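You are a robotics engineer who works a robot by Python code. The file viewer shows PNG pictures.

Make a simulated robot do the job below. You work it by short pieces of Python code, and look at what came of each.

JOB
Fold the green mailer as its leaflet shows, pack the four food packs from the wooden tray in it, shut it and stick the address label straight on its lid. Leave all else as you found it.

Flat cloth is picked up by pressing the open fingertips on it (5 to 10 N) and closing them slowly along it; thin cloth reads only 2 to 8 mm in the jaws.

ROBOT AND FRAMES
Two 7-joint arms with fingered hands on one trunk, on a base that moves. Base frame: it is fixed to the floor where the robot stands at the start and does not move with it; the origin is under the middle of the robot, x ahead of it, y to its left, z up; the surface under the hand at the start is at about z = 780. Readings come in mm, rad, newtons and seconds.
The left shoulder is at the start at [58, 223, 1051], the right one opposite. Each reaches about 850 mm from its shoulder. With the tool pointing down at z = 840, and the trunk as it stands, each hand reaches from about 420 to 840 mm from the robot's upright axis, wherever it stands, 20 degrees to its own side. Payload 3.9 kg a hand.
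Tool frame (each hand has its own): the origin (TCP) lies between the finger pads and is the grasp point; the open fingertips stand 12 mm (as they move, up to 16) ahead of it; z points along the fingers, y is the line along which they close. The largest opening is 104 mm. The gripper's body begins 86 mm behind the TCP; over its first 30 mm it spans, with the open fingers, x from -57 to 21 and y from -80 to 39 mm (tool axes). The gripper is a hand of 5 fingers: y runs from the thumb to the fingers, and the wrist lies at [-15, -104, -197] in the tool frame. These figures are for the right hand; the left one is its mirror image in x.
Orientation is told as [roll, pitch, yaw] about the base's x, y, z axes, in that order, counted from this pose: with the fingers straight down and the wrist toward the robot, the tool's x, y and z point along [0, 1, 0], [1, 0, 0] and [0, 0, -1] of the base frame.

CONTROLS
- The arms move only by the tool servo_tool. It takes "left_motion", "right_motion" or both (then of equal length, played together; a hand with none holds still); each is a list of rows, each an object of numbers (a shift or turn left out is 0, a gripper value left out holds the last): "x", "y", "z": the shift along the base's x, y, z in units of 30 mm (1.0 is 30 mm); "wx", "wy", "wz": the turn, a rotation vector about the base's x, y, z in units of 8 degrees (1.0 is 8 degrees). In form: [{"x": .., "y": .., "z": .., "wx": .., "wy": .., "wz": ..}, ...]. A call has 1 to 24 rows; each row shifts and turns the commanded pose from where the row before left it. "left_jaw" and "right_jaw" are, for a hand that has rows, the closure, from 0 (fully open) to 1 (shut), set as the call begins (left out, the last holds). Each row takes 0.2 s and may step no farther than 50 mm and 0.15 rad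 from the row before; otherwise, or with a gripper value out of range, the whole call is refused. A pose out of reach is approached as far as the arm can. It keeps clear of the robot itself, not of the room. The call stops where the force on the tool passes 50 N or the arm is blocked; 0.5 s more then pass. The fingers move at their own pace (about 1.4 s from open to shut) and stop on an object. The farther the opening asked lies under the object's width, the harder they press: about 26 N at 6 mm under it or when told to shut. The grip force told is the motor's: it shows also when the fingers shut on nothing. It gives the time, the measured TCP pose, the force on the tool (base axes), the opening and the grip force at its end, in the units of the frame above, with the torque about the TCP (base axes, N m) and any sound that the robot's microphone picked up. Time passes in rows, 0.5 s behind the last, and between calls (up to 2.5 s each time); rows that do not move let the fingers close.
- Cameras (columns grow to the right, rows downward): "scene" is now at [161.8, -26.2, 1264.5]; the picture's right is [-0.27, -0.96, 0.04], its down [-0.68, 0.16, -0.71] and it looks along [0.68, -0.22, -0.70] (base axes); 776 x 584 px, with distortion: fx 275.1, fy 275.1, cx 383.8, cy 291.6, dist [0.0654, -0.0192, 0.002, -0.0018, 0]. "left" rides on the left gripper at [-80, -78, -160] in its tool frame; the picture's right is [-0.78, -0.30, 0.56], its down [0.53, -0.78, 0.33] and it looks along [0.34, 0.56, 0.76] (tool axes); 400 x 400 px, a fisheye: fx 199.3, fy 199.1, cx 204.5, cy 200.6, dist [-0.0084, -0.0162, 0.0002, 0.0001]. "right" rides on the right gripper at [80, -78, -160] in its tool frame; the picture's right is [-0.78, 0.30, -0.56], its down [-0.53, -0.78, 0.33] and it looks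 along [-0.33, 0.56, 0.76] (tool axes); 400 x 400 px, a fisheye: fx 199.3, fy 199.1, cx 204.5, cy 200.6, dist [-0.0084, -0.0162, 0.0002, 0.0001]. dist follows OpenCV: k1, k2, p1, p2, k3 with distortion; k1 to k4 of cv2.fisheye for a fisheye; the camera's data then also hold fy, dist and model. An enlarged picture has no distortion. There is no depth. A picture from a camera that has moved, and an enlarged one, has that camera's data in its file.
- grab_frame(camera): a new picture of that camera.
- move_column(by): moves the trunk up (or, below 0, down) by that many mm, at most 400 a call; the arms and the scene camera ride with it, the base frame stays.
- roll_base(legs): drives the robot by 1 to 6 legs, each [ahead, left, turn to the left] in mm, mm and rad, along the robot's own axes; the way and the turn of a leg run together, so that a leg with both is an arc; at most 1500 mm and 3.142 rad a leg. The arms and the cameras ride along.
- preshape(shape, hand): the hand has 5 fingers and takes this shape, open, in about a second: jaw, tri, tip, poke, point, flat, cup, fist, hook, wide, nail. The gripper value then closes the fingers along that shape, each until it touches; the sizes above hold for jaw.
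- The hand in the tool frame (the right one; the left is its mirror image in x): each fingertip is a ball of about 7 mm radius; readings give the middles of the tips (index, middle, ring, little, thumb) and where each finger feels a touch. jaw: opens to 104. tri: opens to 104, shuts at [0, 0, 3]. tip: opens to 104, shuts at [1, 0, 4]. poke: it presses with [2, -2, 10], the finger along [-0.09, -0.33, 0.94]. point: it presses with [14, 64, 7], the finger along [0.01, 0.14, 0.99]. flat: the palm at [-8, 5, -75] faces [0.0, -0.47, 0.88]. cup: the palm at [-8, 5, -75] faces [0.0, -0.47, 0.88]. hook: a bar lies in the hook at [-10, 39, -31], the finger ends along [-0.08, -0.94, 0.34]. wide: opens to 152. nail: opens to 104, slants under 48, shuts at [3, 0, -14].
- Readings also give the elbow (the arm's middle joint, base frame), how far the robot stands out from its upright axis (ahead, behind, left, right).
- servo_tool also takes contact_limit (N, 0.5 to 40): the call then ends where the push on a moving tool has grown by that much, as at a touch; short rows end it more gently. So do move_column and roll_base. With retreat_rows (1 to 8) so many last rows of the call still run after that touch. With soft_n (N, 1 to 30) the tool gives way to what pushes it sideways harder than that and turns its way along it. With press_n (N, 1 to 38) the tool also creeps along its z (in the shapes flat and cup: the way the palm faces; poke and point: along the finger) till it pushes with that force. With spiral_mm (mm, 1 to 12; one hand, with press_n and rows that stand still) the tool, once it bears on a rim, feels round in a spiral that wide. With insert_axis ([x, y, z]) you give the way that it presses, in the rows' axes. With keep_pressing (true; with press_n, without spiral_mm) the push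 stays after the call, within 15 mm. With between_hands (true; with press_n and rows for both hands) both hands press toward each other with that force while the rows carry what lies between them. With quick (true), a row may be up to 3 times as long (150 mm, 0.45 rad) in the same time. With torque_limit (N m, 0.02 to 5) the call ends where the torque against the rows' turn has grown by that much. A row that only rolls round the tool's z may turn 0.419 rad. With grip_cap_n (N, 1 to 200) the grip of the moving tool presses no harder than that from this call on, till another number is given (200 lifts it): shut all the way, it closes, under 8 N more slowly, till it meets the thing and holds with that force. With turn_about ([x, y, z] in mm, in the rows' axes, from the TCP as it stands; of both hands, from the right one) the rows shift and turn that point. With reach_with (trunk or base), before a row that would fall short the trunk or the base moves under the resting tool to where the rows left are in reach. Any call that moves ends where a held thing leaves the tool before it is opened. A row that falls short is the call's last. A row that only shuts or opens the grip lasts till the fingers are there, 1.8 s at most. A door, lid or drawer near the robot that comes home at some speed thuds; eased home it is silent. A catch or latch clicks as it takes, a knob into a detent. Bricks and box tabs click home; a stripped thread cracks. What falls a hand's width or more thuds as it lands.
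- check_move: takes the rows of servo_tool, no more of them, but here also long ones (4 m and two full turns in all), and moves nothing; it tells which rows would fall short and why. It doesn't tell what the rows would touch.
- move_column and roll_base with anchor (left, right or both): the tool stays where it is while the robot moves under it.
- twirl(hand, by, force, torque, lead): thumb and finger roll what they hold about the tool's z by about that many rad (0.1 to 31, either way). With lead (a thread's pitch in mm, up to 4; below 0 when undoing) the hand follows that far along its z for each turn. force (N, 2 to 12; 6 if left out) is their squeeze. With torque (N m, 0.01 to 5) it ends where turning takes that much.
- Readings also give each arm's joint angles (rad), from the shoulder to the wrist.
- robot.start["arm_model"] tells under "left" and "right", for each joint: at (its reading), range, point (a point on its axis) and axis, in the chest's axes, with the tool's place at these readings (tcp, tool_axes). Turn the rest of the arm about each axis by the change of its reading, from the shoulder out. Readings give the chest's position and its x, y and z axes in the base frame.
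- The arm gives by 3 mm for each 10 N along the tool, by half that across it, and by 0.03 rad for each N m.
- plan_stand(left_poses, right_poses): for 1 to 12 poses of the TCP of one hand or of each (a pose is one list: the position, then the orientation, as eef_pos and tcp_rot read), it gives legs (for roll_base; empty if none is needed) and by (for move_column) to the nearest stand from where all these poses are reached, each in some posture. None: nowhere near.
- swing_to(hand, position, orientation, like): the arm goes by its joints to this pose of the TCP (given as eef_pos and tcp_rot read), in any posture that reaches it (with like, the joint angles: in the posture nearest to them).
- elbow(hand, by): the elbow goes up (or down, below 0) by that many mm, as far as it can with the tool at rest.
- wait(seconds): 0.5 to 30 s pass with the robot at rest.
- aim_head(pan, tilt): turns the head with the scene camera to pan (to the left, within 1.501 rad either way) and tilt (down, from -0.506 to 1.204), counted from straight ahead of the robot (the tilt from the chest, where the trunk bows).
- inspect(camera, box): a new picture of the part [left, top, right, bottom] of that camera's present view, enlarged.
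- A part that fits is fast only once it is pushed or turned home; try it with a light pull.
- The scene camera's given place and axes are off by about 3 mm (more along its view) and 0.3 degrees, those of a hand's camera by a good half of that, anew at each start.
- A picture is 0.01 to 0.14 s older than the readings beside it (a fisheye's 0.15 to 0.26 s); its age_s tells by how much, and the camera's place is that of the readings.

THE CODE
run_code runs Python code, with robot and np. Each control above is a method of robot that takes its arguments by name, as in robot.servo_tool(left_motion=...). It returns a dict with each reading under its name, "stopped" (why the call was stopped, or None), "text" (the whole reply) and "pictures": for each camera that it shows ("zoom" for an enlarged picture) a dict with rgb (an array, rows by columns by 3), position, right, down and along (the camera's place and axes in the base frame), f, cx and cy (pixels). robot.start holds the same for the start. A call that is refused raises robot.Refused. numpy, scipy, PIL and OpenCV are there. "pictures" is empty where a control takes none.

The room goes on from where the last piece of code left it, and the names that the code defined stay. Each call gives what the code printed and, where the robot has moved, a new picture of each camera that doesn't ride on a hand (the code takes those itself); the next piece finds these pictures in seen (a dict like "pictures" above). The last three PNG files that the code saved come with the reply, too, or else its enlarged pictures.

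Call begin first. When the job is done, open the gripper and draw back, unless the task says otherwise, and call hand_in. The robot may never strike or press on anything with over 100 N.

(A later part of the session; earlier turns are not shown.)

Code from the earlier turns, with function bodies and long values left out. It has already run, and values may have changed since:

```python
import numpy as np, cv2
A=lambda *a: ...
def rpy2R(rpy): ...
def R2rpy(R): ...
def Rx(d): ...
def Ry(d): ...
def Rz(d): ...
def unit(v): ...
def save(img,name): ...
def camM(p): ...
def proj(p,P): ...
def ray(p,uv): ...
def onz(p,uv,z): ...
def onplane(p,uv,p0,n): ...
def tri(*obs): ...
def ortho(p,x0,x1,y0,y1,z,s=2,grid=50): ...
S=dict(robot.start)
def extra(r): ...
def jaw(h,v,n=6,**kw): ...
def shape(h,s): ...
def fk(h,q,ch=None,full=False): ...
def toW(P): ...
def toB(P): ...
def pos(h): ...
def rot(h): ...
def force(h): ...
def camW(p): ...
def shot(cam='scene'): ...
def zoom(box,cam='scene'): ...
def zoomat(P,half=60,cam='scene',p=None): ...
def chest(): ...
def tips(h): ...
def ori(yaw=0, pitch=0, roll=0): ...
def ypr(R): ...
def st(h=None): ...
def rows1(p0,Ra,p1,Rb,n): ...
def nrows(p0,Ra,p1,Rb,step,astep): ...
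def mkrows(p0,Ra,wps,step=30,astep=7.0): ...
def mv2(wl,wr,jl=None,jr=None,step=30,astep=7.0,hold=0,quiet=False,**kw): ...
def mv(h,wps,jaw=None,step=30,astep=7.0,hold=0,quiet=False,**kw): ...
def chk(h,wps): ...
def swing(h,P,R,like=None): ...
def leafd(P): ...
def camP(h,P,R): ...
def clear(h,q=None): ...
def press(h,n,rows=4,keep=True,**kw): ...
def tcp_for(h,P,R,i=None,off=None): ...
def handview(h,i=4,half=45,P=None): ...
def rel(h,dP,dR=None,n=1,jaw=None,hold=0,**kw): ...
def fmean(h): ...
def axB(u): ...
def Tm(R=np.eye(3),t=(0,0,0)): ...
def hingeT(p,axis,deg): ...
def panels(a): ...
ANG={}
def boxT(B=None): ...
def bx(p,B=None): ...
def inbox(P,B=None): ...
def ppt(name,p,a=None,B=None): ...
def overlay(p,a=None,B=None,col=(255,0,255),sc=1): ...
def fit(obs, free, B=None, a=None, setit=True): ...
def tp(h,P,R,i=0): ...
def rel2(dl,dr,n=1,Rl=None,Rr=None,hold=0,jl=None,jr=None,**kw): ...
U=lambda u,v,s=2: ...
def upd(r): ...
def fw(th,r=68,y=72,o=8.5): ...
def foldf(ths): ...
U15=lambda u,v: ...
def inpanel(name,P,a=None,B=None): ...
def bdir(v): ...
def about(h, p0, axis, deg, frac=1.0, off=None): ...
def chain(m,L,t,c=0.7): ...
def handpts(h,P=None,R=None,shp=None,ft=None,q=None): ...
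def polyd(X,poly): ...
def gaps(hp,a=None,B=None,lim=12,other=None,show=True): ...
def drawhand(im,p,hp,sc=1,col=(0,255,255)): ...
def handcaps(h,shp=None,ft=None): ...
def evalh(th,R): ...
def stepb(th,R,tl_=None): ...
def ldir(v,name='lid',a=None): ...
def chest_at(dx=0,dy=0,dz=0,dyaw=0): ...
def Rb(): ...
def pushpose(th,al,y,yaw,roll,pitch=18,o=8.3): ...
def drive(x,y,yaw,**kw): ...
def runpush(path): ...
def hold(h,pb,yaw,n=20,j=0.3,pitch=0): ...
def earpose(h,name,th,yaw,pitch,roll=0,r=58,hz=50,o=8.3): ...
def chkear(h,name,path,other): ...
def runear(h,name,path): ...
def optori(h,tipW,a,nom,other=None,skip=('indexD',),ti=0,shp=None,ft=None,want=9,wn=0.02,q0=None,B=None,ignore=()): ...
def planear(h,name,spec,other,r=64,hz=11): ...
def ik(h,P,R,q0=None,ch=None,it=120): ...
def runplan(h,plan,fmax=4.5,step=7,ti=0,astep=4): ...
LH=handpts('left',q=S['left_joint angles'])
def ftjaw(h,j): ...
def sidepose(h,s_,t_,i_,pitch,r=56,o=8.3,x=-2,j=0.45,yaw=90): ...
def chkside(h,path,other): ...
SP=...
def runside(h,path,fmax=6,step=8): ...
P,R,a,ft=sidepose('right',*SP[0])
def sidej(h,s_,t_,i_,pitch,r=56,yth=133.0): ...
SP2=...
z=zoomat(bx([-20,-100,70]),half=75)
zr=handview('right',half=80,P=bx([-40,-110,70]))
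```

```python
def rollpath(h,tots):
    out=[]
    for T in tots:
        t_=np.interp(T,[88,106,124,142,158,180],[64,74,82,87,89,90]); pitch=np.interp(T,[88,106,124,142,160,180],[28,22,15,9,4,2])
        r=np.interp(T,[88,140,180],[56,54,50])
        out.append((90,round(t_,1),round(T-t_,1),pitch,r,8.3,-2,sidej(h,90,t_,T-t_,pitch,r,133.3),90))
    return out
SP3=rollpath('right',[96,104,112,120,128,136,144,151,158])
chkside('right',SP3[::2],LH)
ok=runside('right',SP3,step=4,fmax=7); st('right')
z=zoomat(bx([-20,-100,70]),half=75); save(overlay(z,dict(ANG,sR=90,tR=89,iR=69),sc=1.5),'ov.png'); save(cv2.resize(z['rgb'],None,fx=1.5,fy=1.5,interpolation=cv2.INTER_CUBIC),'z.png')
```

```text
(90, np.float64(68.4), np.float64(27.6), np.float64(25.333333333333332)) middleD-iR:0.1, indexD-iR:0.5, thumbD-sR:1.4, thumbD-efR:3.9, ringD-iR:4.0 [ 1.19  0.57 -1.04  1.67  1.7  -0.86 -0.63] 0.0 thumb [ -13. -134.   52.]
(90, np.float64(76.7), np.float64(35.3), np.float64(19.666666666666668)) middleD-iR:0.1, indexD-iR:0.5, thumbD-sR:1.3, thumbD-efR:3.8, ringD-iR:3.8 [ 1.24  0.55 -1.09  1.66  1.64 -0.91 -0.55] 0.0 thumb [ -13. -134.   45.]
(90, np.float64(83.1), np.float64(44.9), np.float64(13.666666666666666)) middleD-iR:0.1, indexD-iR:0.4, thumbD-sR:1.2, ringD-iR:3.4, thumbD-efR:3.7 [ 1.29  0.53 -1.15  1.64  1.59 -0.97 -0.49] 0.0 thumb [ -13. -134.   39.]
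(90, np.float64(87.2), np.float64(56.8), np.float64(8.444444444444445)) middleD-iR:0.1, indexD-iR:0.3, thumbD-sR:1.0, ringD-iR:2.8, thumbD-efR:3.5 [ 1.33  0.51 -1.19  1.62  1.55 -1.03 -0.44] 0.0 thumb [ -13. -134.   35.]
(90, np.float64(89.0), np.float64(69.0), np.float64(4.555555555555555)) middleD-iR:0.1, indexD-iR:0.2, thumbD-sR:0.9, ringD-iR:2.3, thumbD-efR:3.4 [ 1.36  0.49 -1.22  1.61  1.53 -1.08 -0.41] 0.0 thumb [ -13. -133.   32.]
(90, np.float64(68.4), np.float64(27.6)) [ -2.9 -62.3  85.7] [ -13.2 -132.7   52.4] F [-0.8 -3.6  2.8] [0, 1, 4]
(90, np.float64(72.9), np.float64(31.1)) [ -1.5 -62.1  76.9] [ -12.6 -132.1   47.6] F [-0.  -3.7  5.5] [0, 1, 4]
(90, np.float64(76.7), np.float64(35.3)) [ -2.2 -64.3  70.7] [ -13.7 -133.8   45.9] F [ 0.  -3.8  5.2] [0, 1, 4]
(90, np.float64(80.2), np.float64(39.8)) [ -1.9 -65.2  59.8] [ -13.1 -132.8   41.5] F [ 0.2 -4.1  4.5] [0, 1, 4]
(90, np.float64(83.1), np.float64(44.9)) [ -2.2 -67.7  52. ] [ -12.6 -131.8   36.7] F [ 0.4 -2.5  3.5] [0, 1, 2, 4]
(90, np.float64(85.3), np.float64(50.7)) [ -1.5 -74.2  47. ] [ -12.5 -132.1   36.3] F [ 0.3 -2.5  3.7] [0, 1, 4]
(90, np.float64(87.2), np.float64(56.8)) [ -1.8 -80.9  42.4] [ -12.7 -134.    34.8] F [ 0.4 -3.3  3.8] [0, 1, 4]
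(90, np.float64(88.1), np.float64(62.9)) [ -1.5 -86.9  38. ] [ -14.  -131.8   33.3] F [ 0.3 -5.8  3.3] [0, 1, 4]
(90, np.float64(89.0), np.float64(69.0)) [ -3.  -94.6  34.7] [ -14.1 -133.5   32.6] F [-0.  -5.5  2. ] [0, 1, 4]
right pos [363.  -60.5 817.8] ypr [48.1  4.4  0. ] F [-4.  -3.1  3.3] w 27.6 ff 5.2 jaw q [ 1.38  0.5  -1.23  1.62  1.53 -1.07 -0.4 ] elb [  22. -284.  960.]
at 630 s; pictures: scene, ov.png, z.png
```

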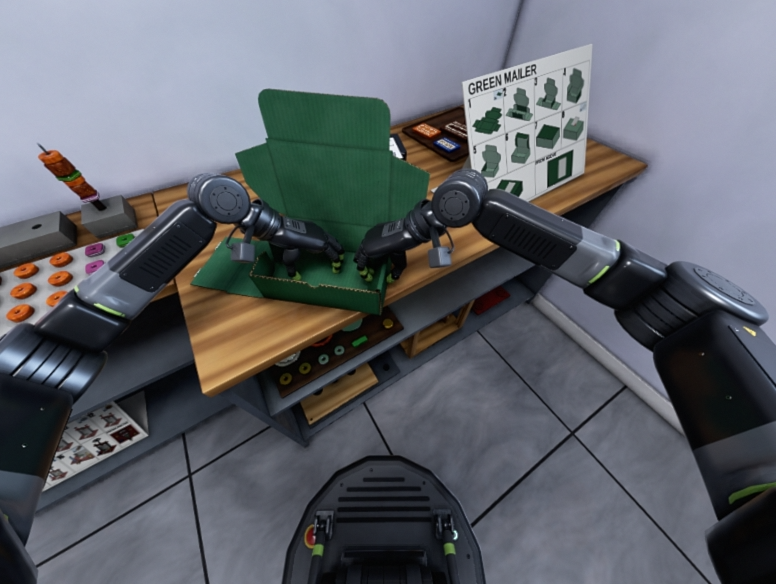

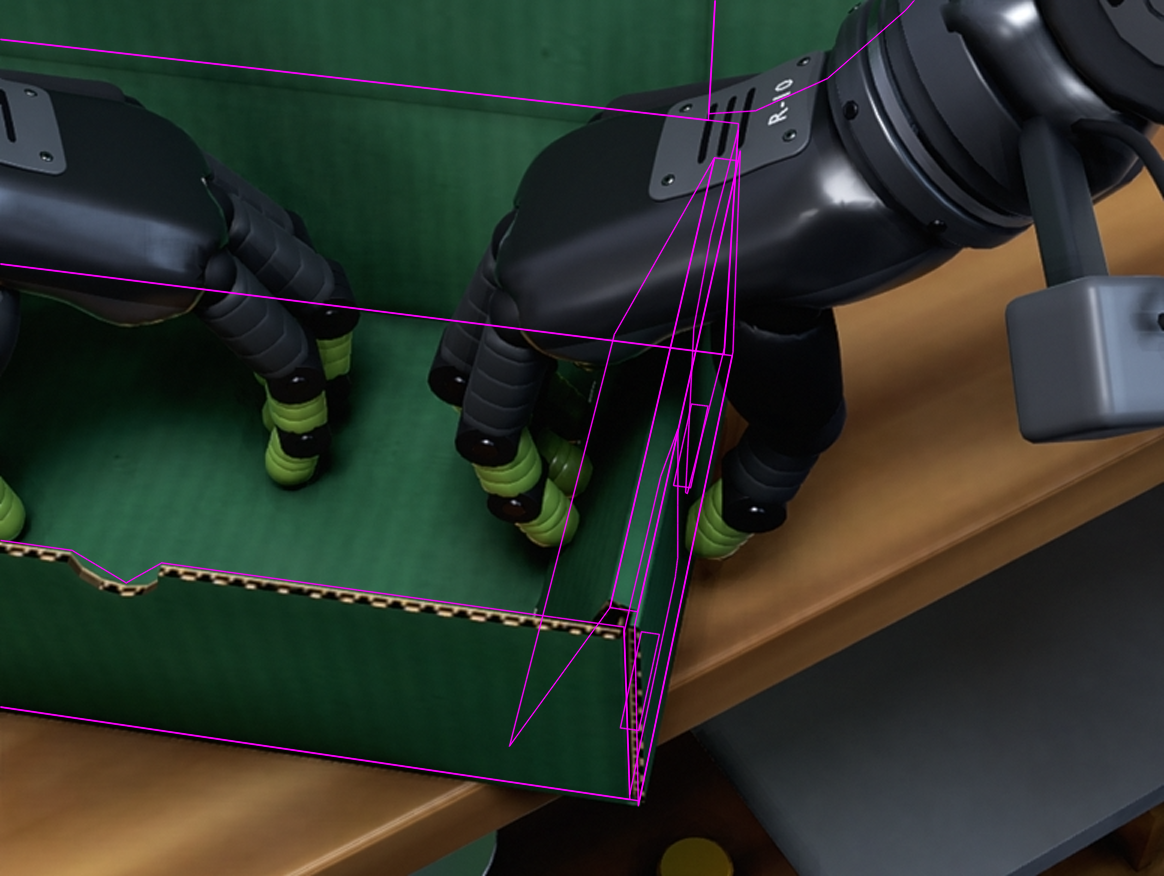

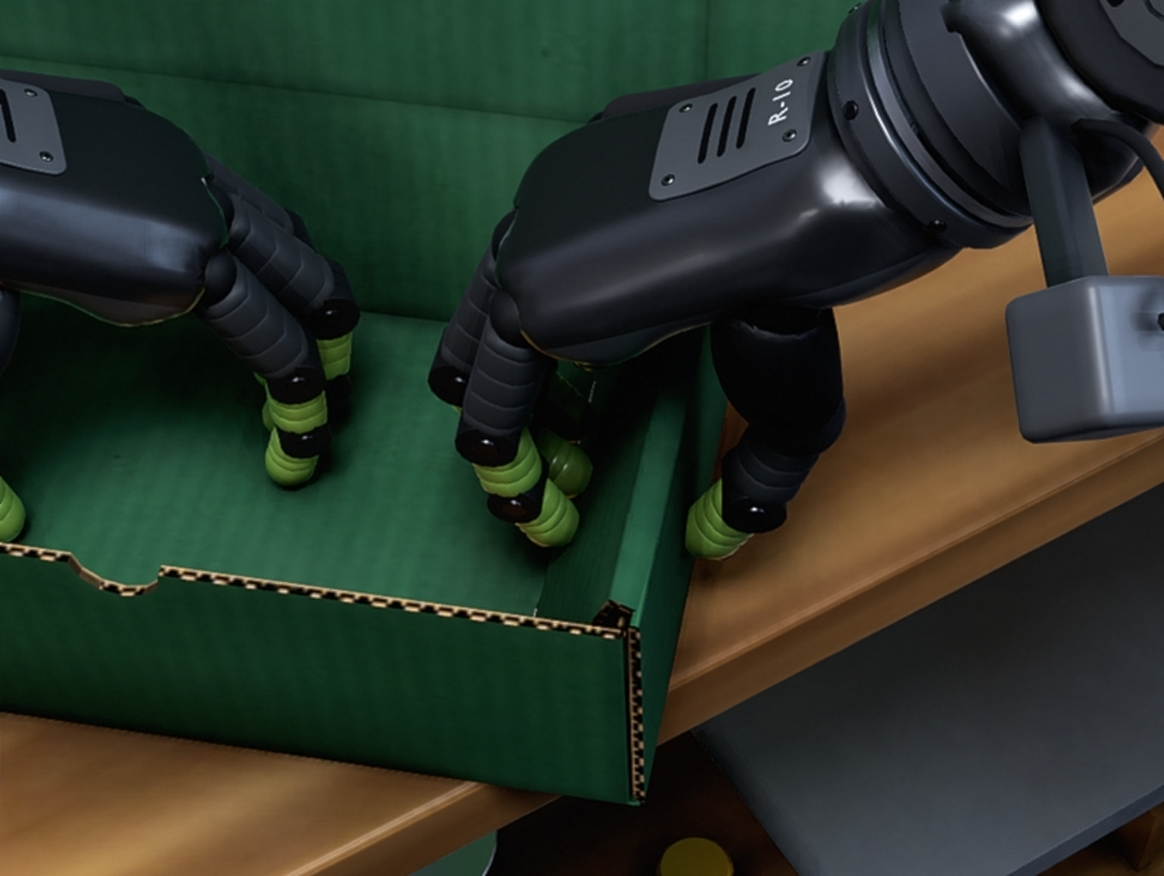

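```python
_upd=upd
def upd(r):
    for l in r['text'].split('\n'):
        if any(w in l.lower() for w in('sound','heard','click','microphone','thud')): print('   SOUND>',l)
    return _upd(r)
def rollpath(h,tots,yth=134.2):
    out=[]
    for T in tots:
        t_=float(np.interp(T,[88,106,124,142,158,180],[64,74,82,87,89,90])); pitch=float(np.interp(T,[88,106,124,142,160,180],[28,22,15,9,4,2]))
        r=float(np.interp(T,[88,140,180],[56,54,52]))
        out.append((90,round(t_,1),round(T-t_,1),pitch,r,8.3,-2,sidej(h,90,t_,T-t_,pitch,r,yth),90))
    return out
SP4=rollpath('right',[164,169,174,179])
print([round(p[7],2) for p in SP4])
for p in SP4:
    ok=runside('right',[p],step=3,fmax=9); print(S['right_width'],S['right_finger_force'])
    if not ok: break
z=zoomat(bx([-20,-100,70]),half=75); save(cv2.resize(z['rgb'],None,fx=1.5,fy=1.5,interpolation=cv2.INTER_CUBIC),'z.png')
zl=handview('left',half=60,P=bx([-20,-115,30])); save(cv2.resize(zl['rgb'],None,fx=2,fy=2),'l.png')
```

```text
[0.77, 0.81, 0.85, 0.89]
(90, 89.3, 74.7) [ -2.2 -94.7  33. ] [ -12.8 -133.1   31.2] F [-0.8 -6.1  4.3] [1, 4]
26.5 4.6
(90, 89.5, 79.5) [  -2.4 -102.3   28.9] [ -15.  -131.8   28. ] F [-1.9 -7.4  3. ] [0, 1, 4]
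20.1 6.0
(90, 89.7, 84.3) [  -0.3 -108.5   28.4] [ -11.2 -132.1   27. ] F [-1.8 -7.   0.6] [0, 1, 4]
17.9 13.0
(90, 90.0, 89.0) [  -0.8 -110.1   29.8] [ -10.7 -130.    29.1] F [ 0.1 -6.2 -0.1] [0, 1, 4]
12.8 7.6
at 635 s; pictures: scene, z.png, l.png
```

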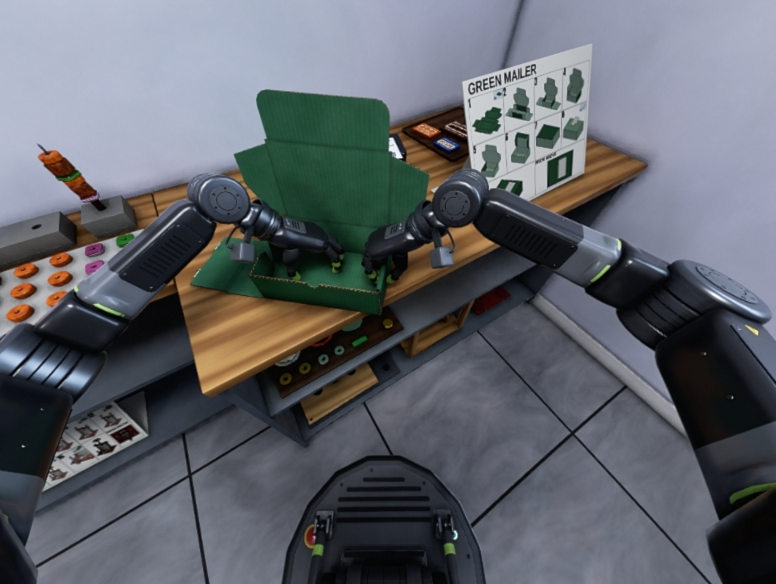

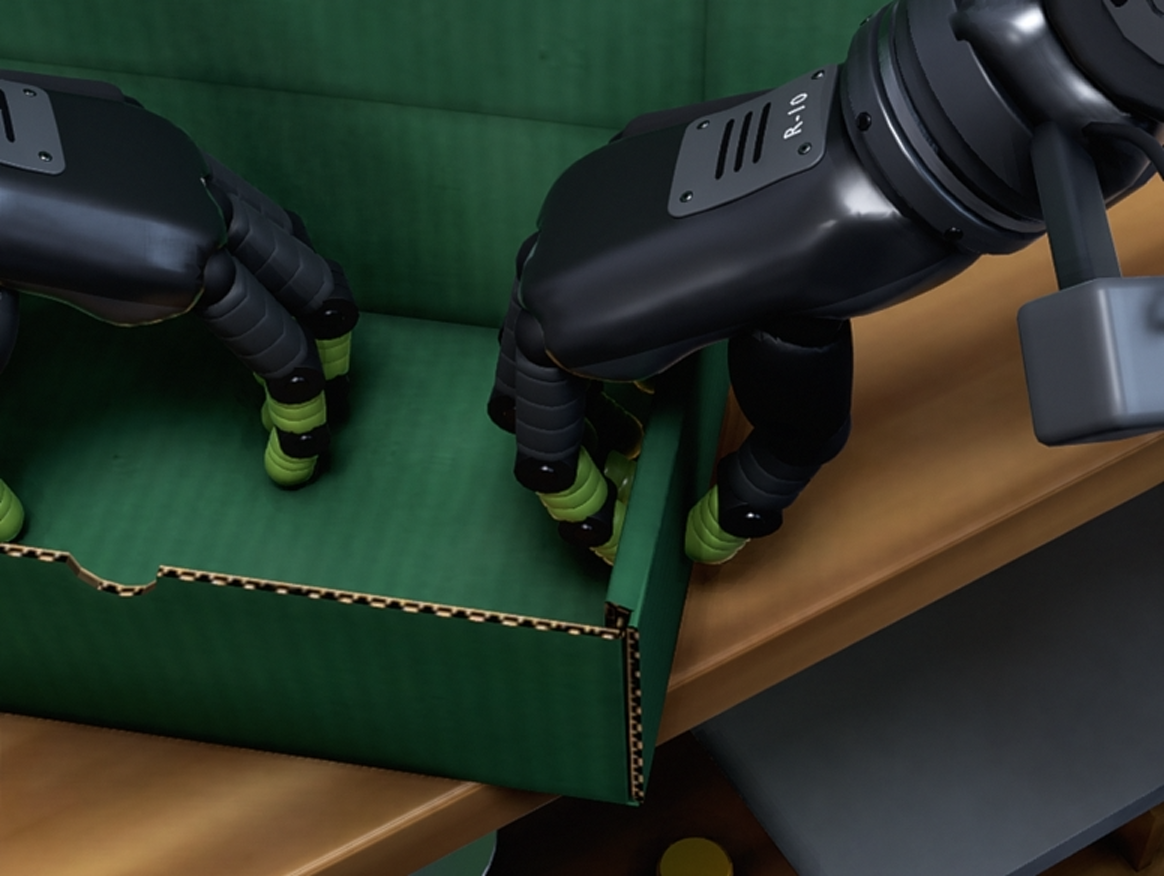

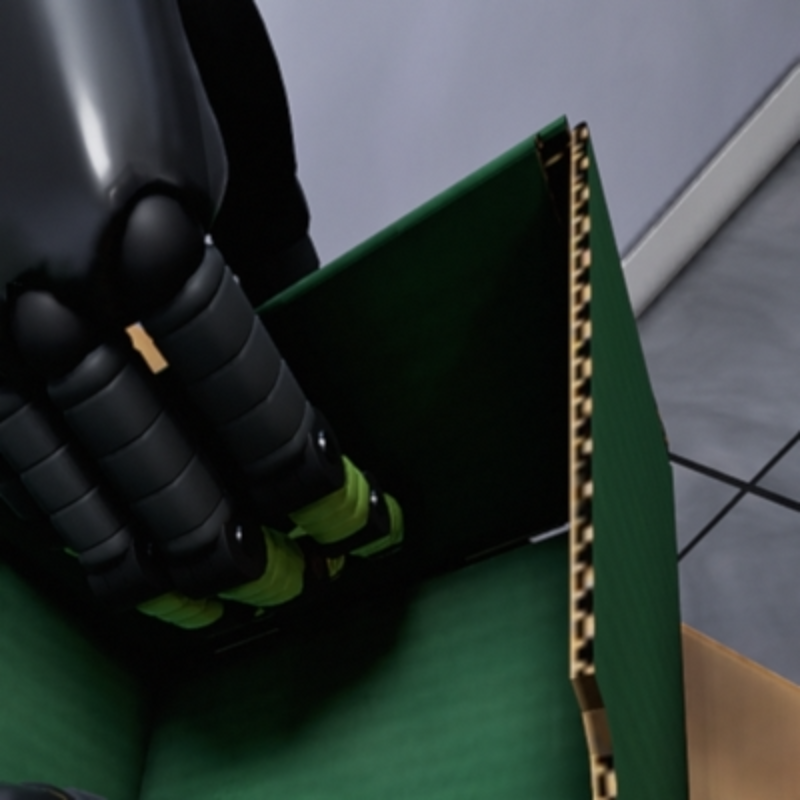

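```python
r=rel('right',bdir([0,-1.5,0]),n=2,jaw=1.0,hold=5,grip_cap_n=18)
print(r['text']); print(Rb().T@fmean('right'),inbox(tips('right')[1]),inbox(tips('right')[4]))
zl=handview('left',half=30,P=bx([-20,-115,10])); save(cv2.resize(np.clip((zl['rgb']/255.)**0.55*255,0,255),None,fx=2,fy=2),'l.png')
```

```text
time_s: 637.0
left_eef_pos: [476.6, 24.9, 794.6]
left_tcp_rot: [0.004, -0.007, -2.007]
left_wrist_force: [-0.2, 1.1, 24.4]
left_mean force: [0.22, 0.78, 23.99]
left_still pressing with: 24
left_ft_torque: [0.21, 0.05, -0.02]
left_width: 66.3
left_finger_force: 0.9
left_shape: jaw
left_fingertips: [[-6.1, 40.0, 4.1], [10.5, 43.8, 3.2], [27.0, 43.3, -0.4], [43.1, 46.2, -13.5], [0.1, -42.2, 2.4]]
left_touch: [[-10.7, 43.2, 11.1], [7.2, 42.9, 11.5], -, -, [-4.3, -46.9, 11.6]]
left_joint angles: [1.124, 0.677, -0.852, 1.581, 1.449, -1.3, -0.588]
left_elbow: [472.7, 400.7, 914.3]
right_eef_pos: [352.6, -59.7, 812.8]
right_tcp_rot: [0.003, -0.04, 0.655]
right_wrist_force: [-4.6, -1.2, -1.0]
right_mean force: [-4.33, -2.42, 0.01]
right_ft_torque: [-0.01, 0.02, -0.03]
right_width: 10.6
right_finger_force: 18.4
right_shape: jaw
right_fingertips: [[4.4, 9.4, 2.6], [-10.9, 9.6, 2.0], [-27.6, 12.9, -1.2], [-42.8, 10.4, -12.4], [-1.4, -9.8, 2.4]]
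right_touch: [[5.1, 3.7, 2.1], [-9.8, 4.4, 2.1], -, -, [-1.0, -5.0, 2.3]]
right_joint angles: [1.382, 0.501, -1.239, 1.62, 1.527, -1.101, -0.405]
right_elbow: [-18.2, -206.7, 959.8]
right joints allow a turn about the tool's z of: [3.316, -2.443]
trunk travel left (down, up): [-180.0, 211.0]
robot x, y, heading: [-17.0, 288.2, -0.755]
stands out: [607.0, 423.0, 497.0, 439.0]
chest position: [-7.5, 276.2, 1062.1]
chest axes: [[0.7215, -0.674, -0.1586], [0.6828, 0.7306, 0.0008], [0.1154, -0.1089, 0.9873]]
head pan, tilt: [0.0, 0.782]
[-0.69 -4.91  0.01] [  -1.2  -109.93   29.65] [ -10.6  -129.35   28.51]
at 637 s; pictures: scene, l.png
```

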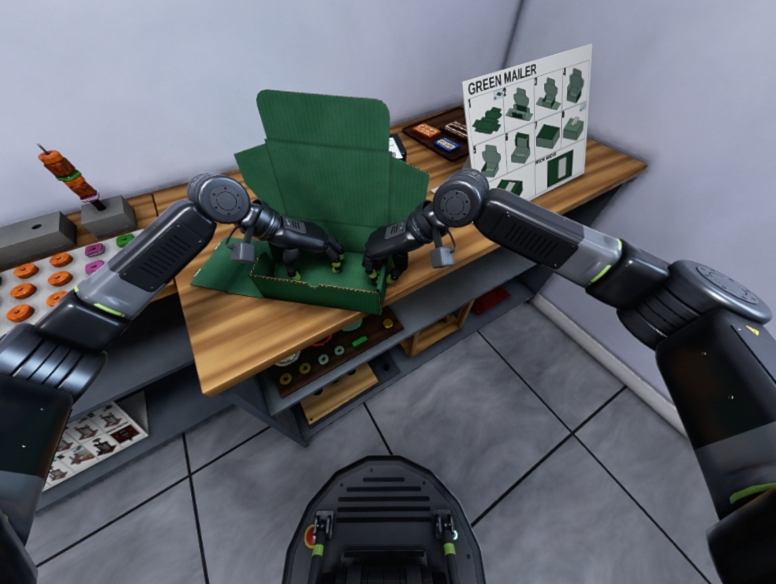

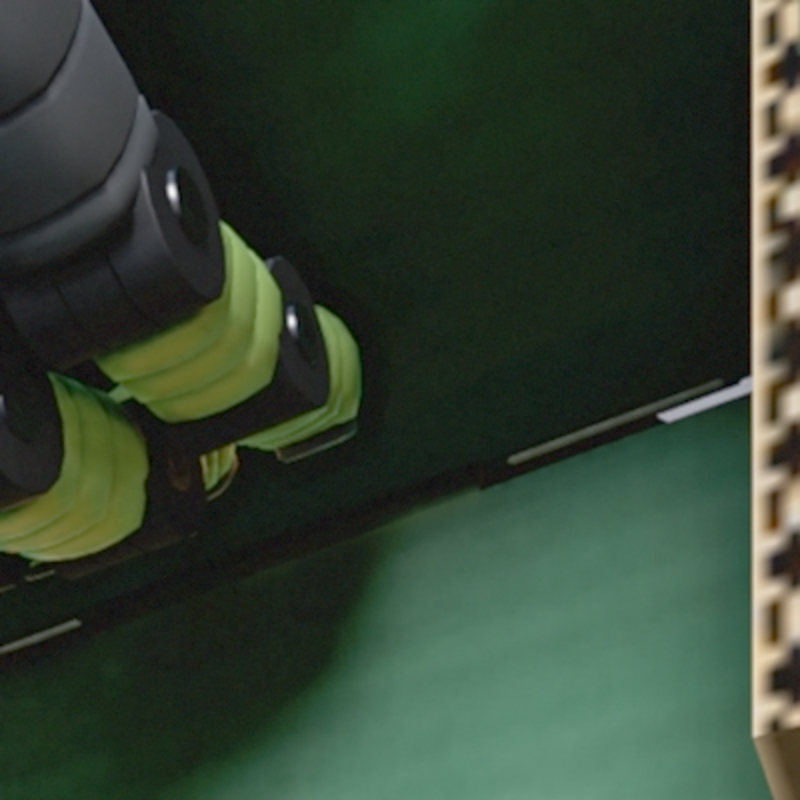

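```python
def gam(im,g=0.55,s=2): return cv2.resize(np.clip((im/255.)**g*255,0,255),None,fx=s,fy=s,interpolation=cv2.INTER_CUBIC)
ims=[]
for k in range(3):
    r=rel('right',bdir([0,-0.7,-1.5]),n=2,hold=2); print(Rb().T@fmean('right'),inbox(tips('right')[1]),S['right_width'])
ims.append(gam(handview('left',half=30,P=bx([-20,-115,10]))['rgb'],s=1.5))
for j in (0.86,0.78,0.7):
    jaw('right',j,n=4); print(j,Rb().T@fmean('right'),S['right_width'],S['right_finger_force'],S['right_touch'])
ims.append(gam(handview('left',half=30,P=bx([-20,-115,10]))['rgb'],s=1.5))
save(np.hstack(ims),'l.png')
z=zoomat(bx([-20,-100,70]),half=75); save(cv2.resize(z['rgb'],None,fx=1.5,fy=1.5,interpolation=cv2.INTER_CUBIC),'z.png')
```

```text
[ 0.53 -4.31  0.55] [  -0.65 -111.04   30.42] 10.4
[ 0.85 -2.64  2.18] [  -1.38 -113.11   30.26] 10.5
[ 1.19 -2.27  3.54] [  -1.44 -113.19   30.08] 10.5
0.86 [0.4  0.61 0.88] 15.8 0.0 [[6.7, 5.2, 2.9], [-10.5, 6.3, 2.4], None, None, None]
0.78 [0.15 1.17 0.34] 24.5 0.0 [None, [-10.3, 13.2, 5.1], None, None, None]
0.7 [0.28 0.59 0.38] 31.8 0.1 [[6.2, 16.5, 4.8], [-11.9, 17.3, 4.8], None, None, None]
at 645 s; pictures: scene, l.png, z.png
```

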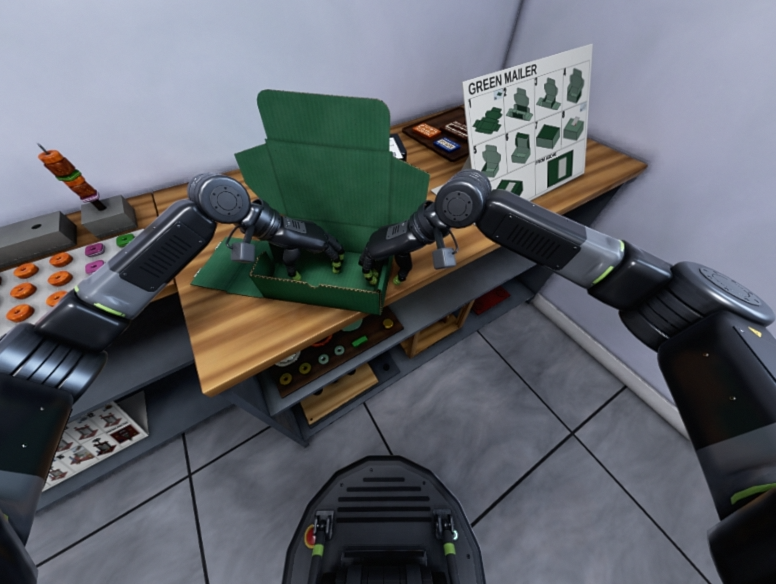

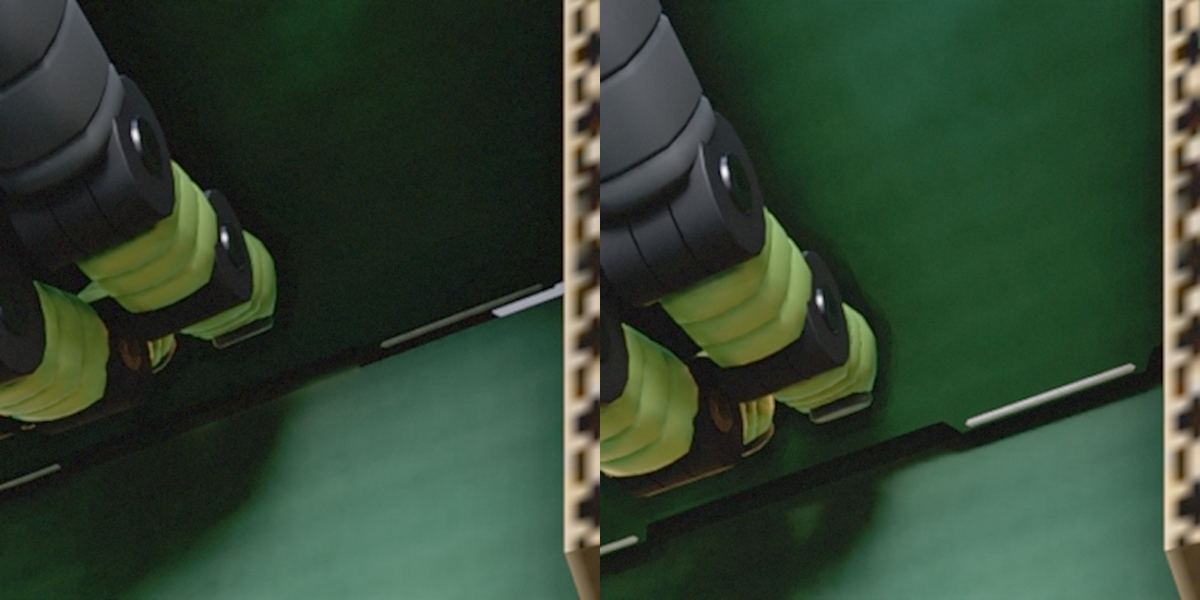

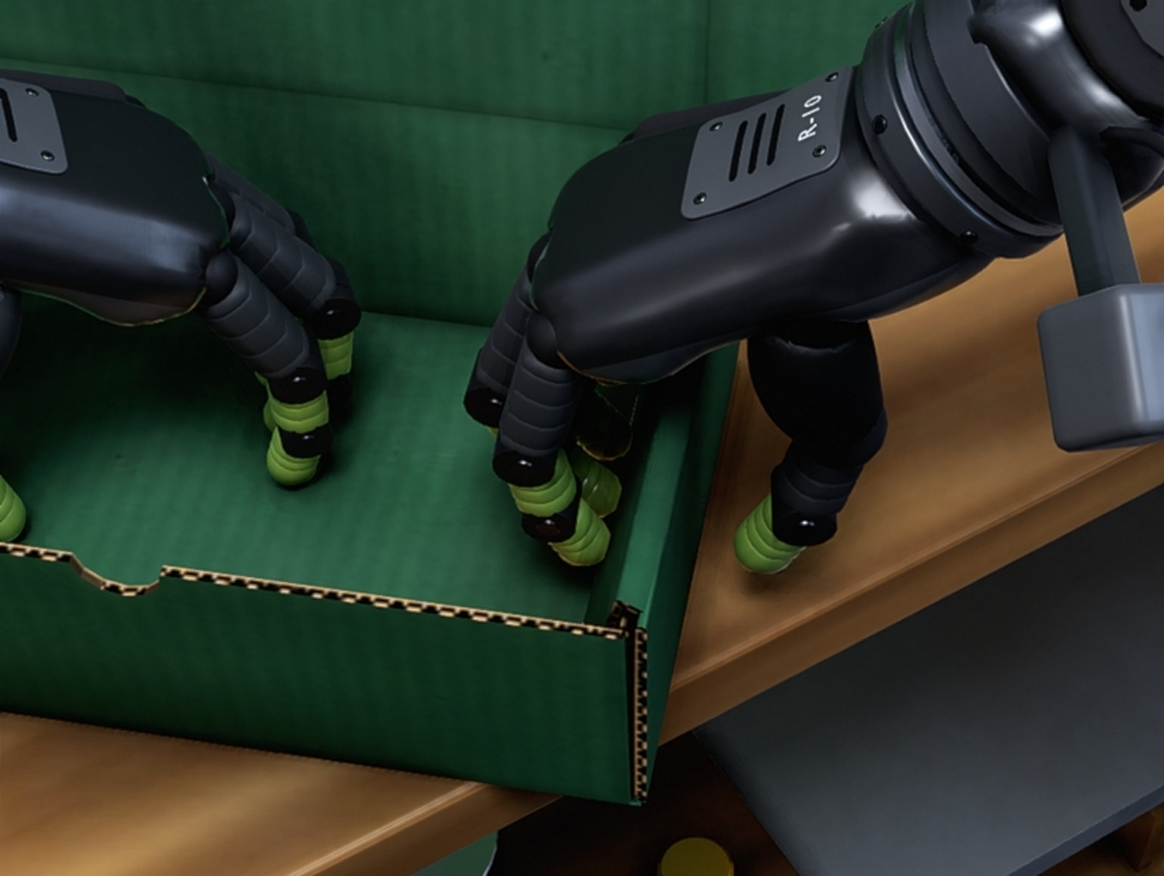

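```python
jaw('right',1.0,n=5,grip_cap_n=10); print(Rb().T@fmean('right'),S['right_width'],inbox(tips('right')[1]),inbox(tips('right')[4]))
z=zoomat(bx([-77,-121,78]),half=22); save(overlay(z,dict(ANG,sR=90,tR=90,iR=90)),'z.png')
zl=handview('left',half=14,P=bx([-77,-121,76])); zl2=handview('left',half=16,P=bx([-35,-117,2]))
save(np.hstack([gam(zl['rgb']),gam(overlay(zl2,dict(ANG,sR=90,tR=90,iR=90)))]),'l.png')
zr=handview('right',half=22,P=bx([-77,-121,76])); save(gam(zr['rgb']),'r.png')
```

```text
[ 0.11 -0.93  0.38] 19.9 [  -2.78 -106.62   28.14] [ -14.31 -134.15   28.95]
at 648 s; pictures: scene, z.png, l.png, r.png
```

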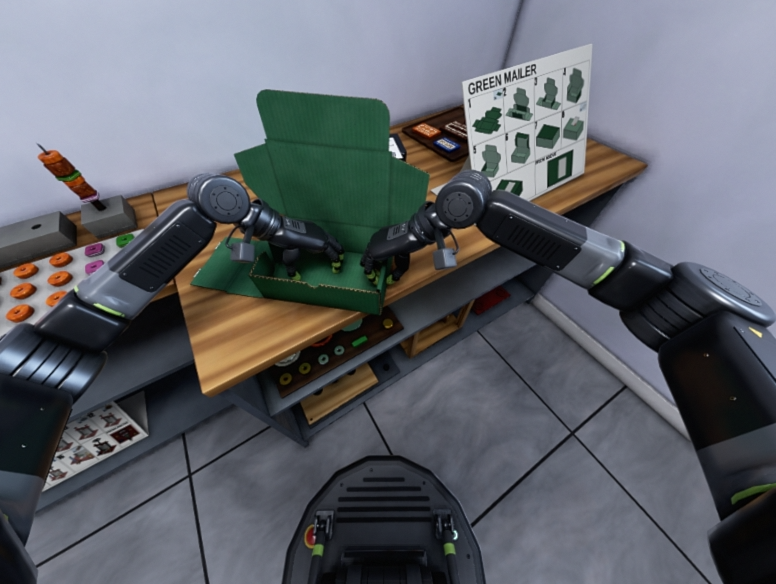

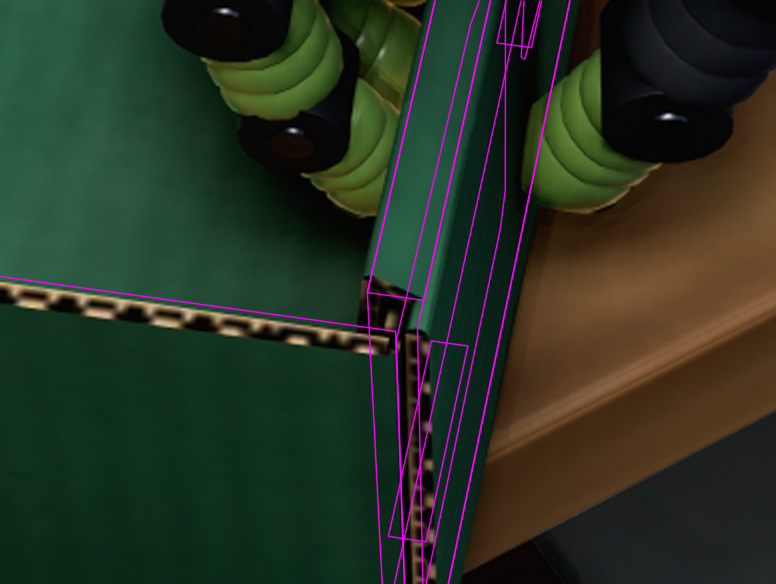

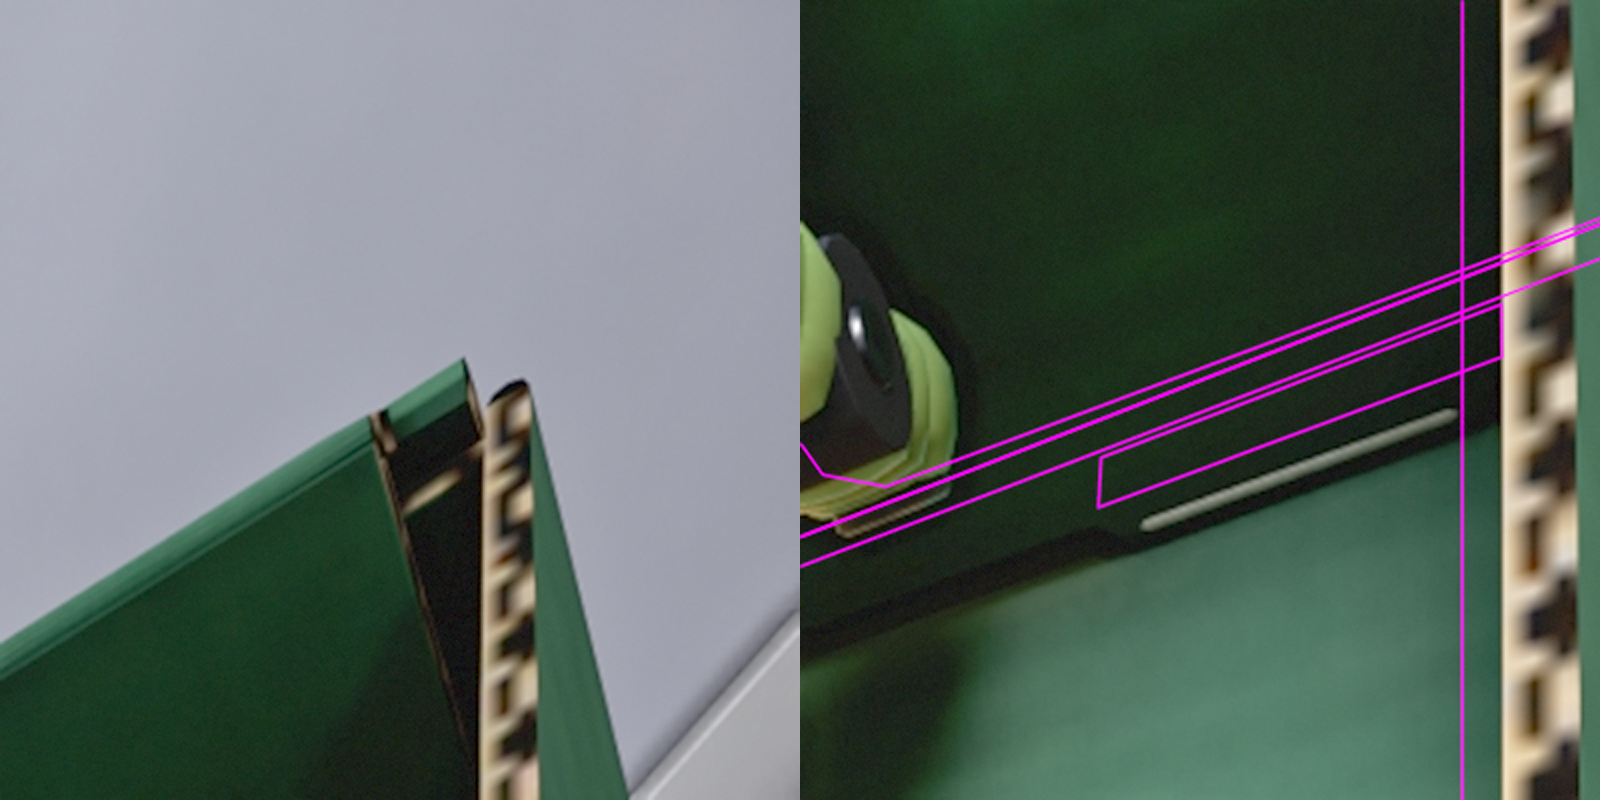

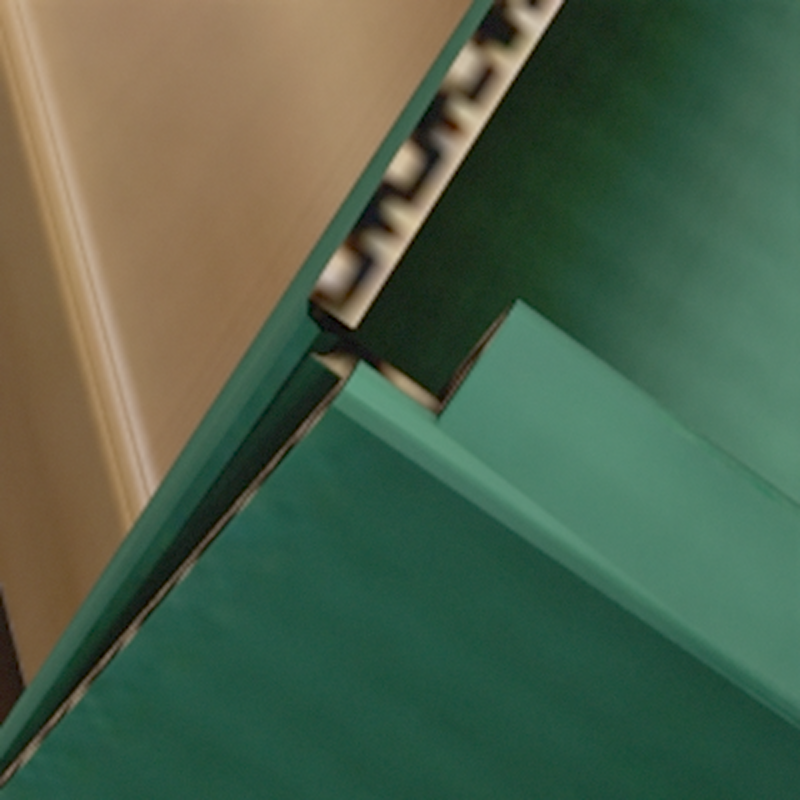

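```python
jaw('right',0.76,n=3)
rel('right',bdir([26,0.8,2]),n=6)
jaw('right',1.0,n=7,grip_cap_n=16); print(Rb().T@fmean('right'),S['right_width'],S['right_finger_force'],inbox(tips('right')[1]),inbox(tips('right')[4]))
zl2=handview('left',half=25,P=bx([-25,-117,2])); save(gam(zl2['rgb']),'l.png')
rel('left',A(0,0,8),n=2); mv('left',[(pos('left')+A(0,0,115),None),(bx([-60,50,160]),Rb()@ori(-45,10))],step=15)
shape('left','poke'); upd(robot.wait(seconds=1.0)); print(S['left_fingertips'])
ANG.update(sR=91,tR=66,iR=114,b=86,f=88)
RH=handpts('right',q=S['right_joint angles'])
P,R,v,q,e,g=optori('left',bx([-38,-118,91]),ANG,(-35,20,0),RH,want=10); print(v,q.round(2),e,g)
z=zoomat(bx([-20,-100,70]),half=75); save(overlay(z,sc=1.5),'z.png')
```

```text
[-0.48 -2.99 -0.08] 11.5 16.3 [  24.87 -111.52   26.81] [  13.2  -132.08   28.59]
left pos [438.9  93.3 934.8] ypr [-87.    9.6  -0.2] F [-0.2  0.2  0.5] w 70.6 ff 0.1 jaw q [ 1.17  0.94 -0.64  1.99  1.51 -1.3  -0.08] elb [384. 487. 963.]
[[-1.5, 0.0, 3.7], [9.1, -2.7, -48.1], [25.2, -7.5, -55.0], [37.2, -9.4, -61.5], [-6.8, -3.2, -41.0]]
[-33.87  29.64   4.41] [ 0.91  0.59 -0.86  2.25  0.51 -1.06  0.48] 0.043988629067763914 indexD-tR:0.9, indexD-iR:0.9, indexD-sR:4.2, indexD-efR:8.3
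at 660 s; pictures: scene, l.png, z.png
```

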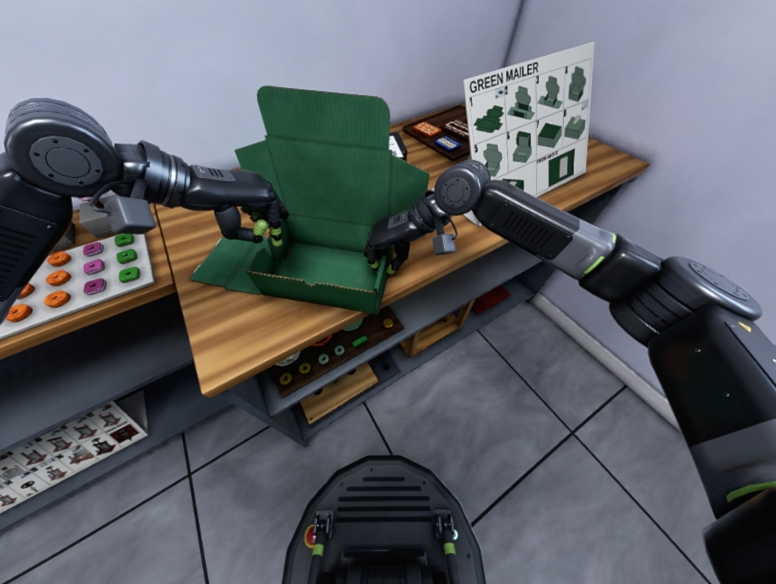

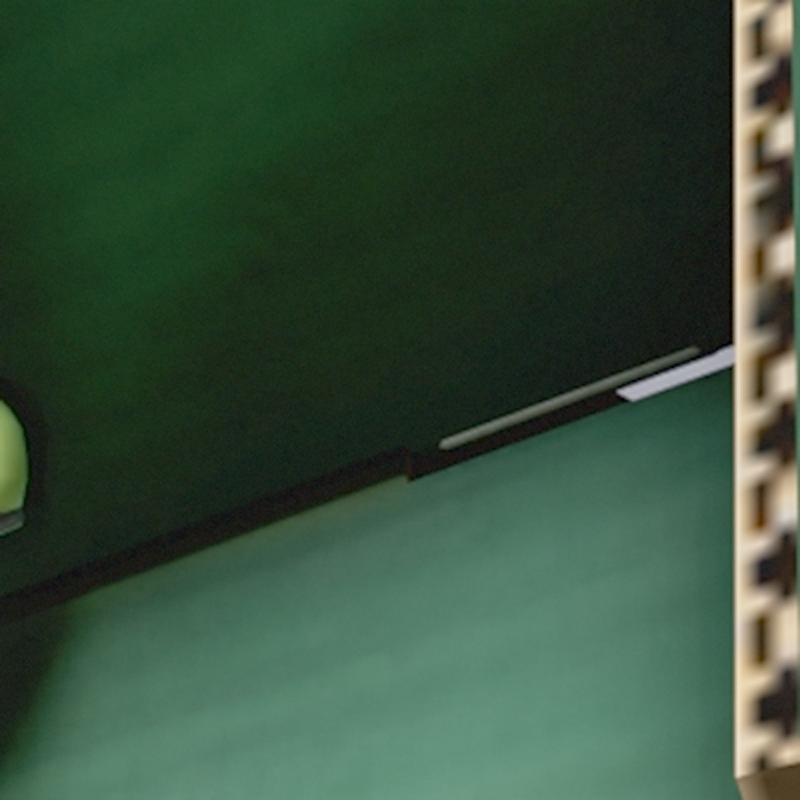

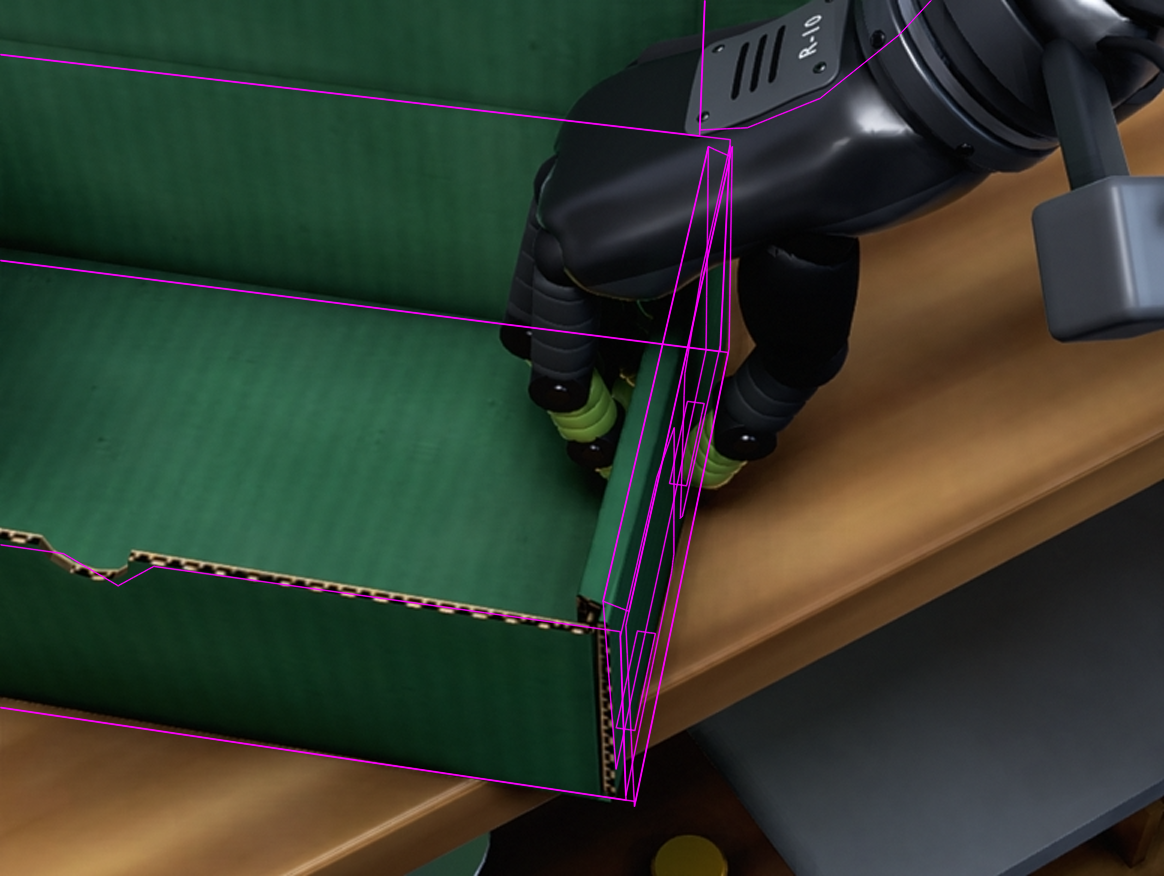

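```python
z2=zoomat(bx([-10,0,40]),half=135)
obs=[(z,'sR',(-81.5,-203.5),U15(605,627)),(z,'sR',(-81.5,-124),U15(610,797)),(z,'f',(-158.5,-11),U15(132,555)),(z,'f',(-158.5,11),U15(44,539))]
fit(obs,['x','y','yaw'])
save(overlay(z2,sc=2),'ov.png'); save(overlay(z,sc=1.5),'z.png'); print(inbox(tips('right')[1]),inbox(tips('right')[4]))
```

```text
{'x': np.float64(453.7), 'y': np.float64(16.0), 'yaw': np.float64(-43.1)} res [-2.6 -3.8  1.7  3.9  1.  -0.4  0.1  0.8]
[  23.94 -112.8    26.38] [  13.27 -131.52   26.17]
at 660 s; pictures: ov.png, z.png
```

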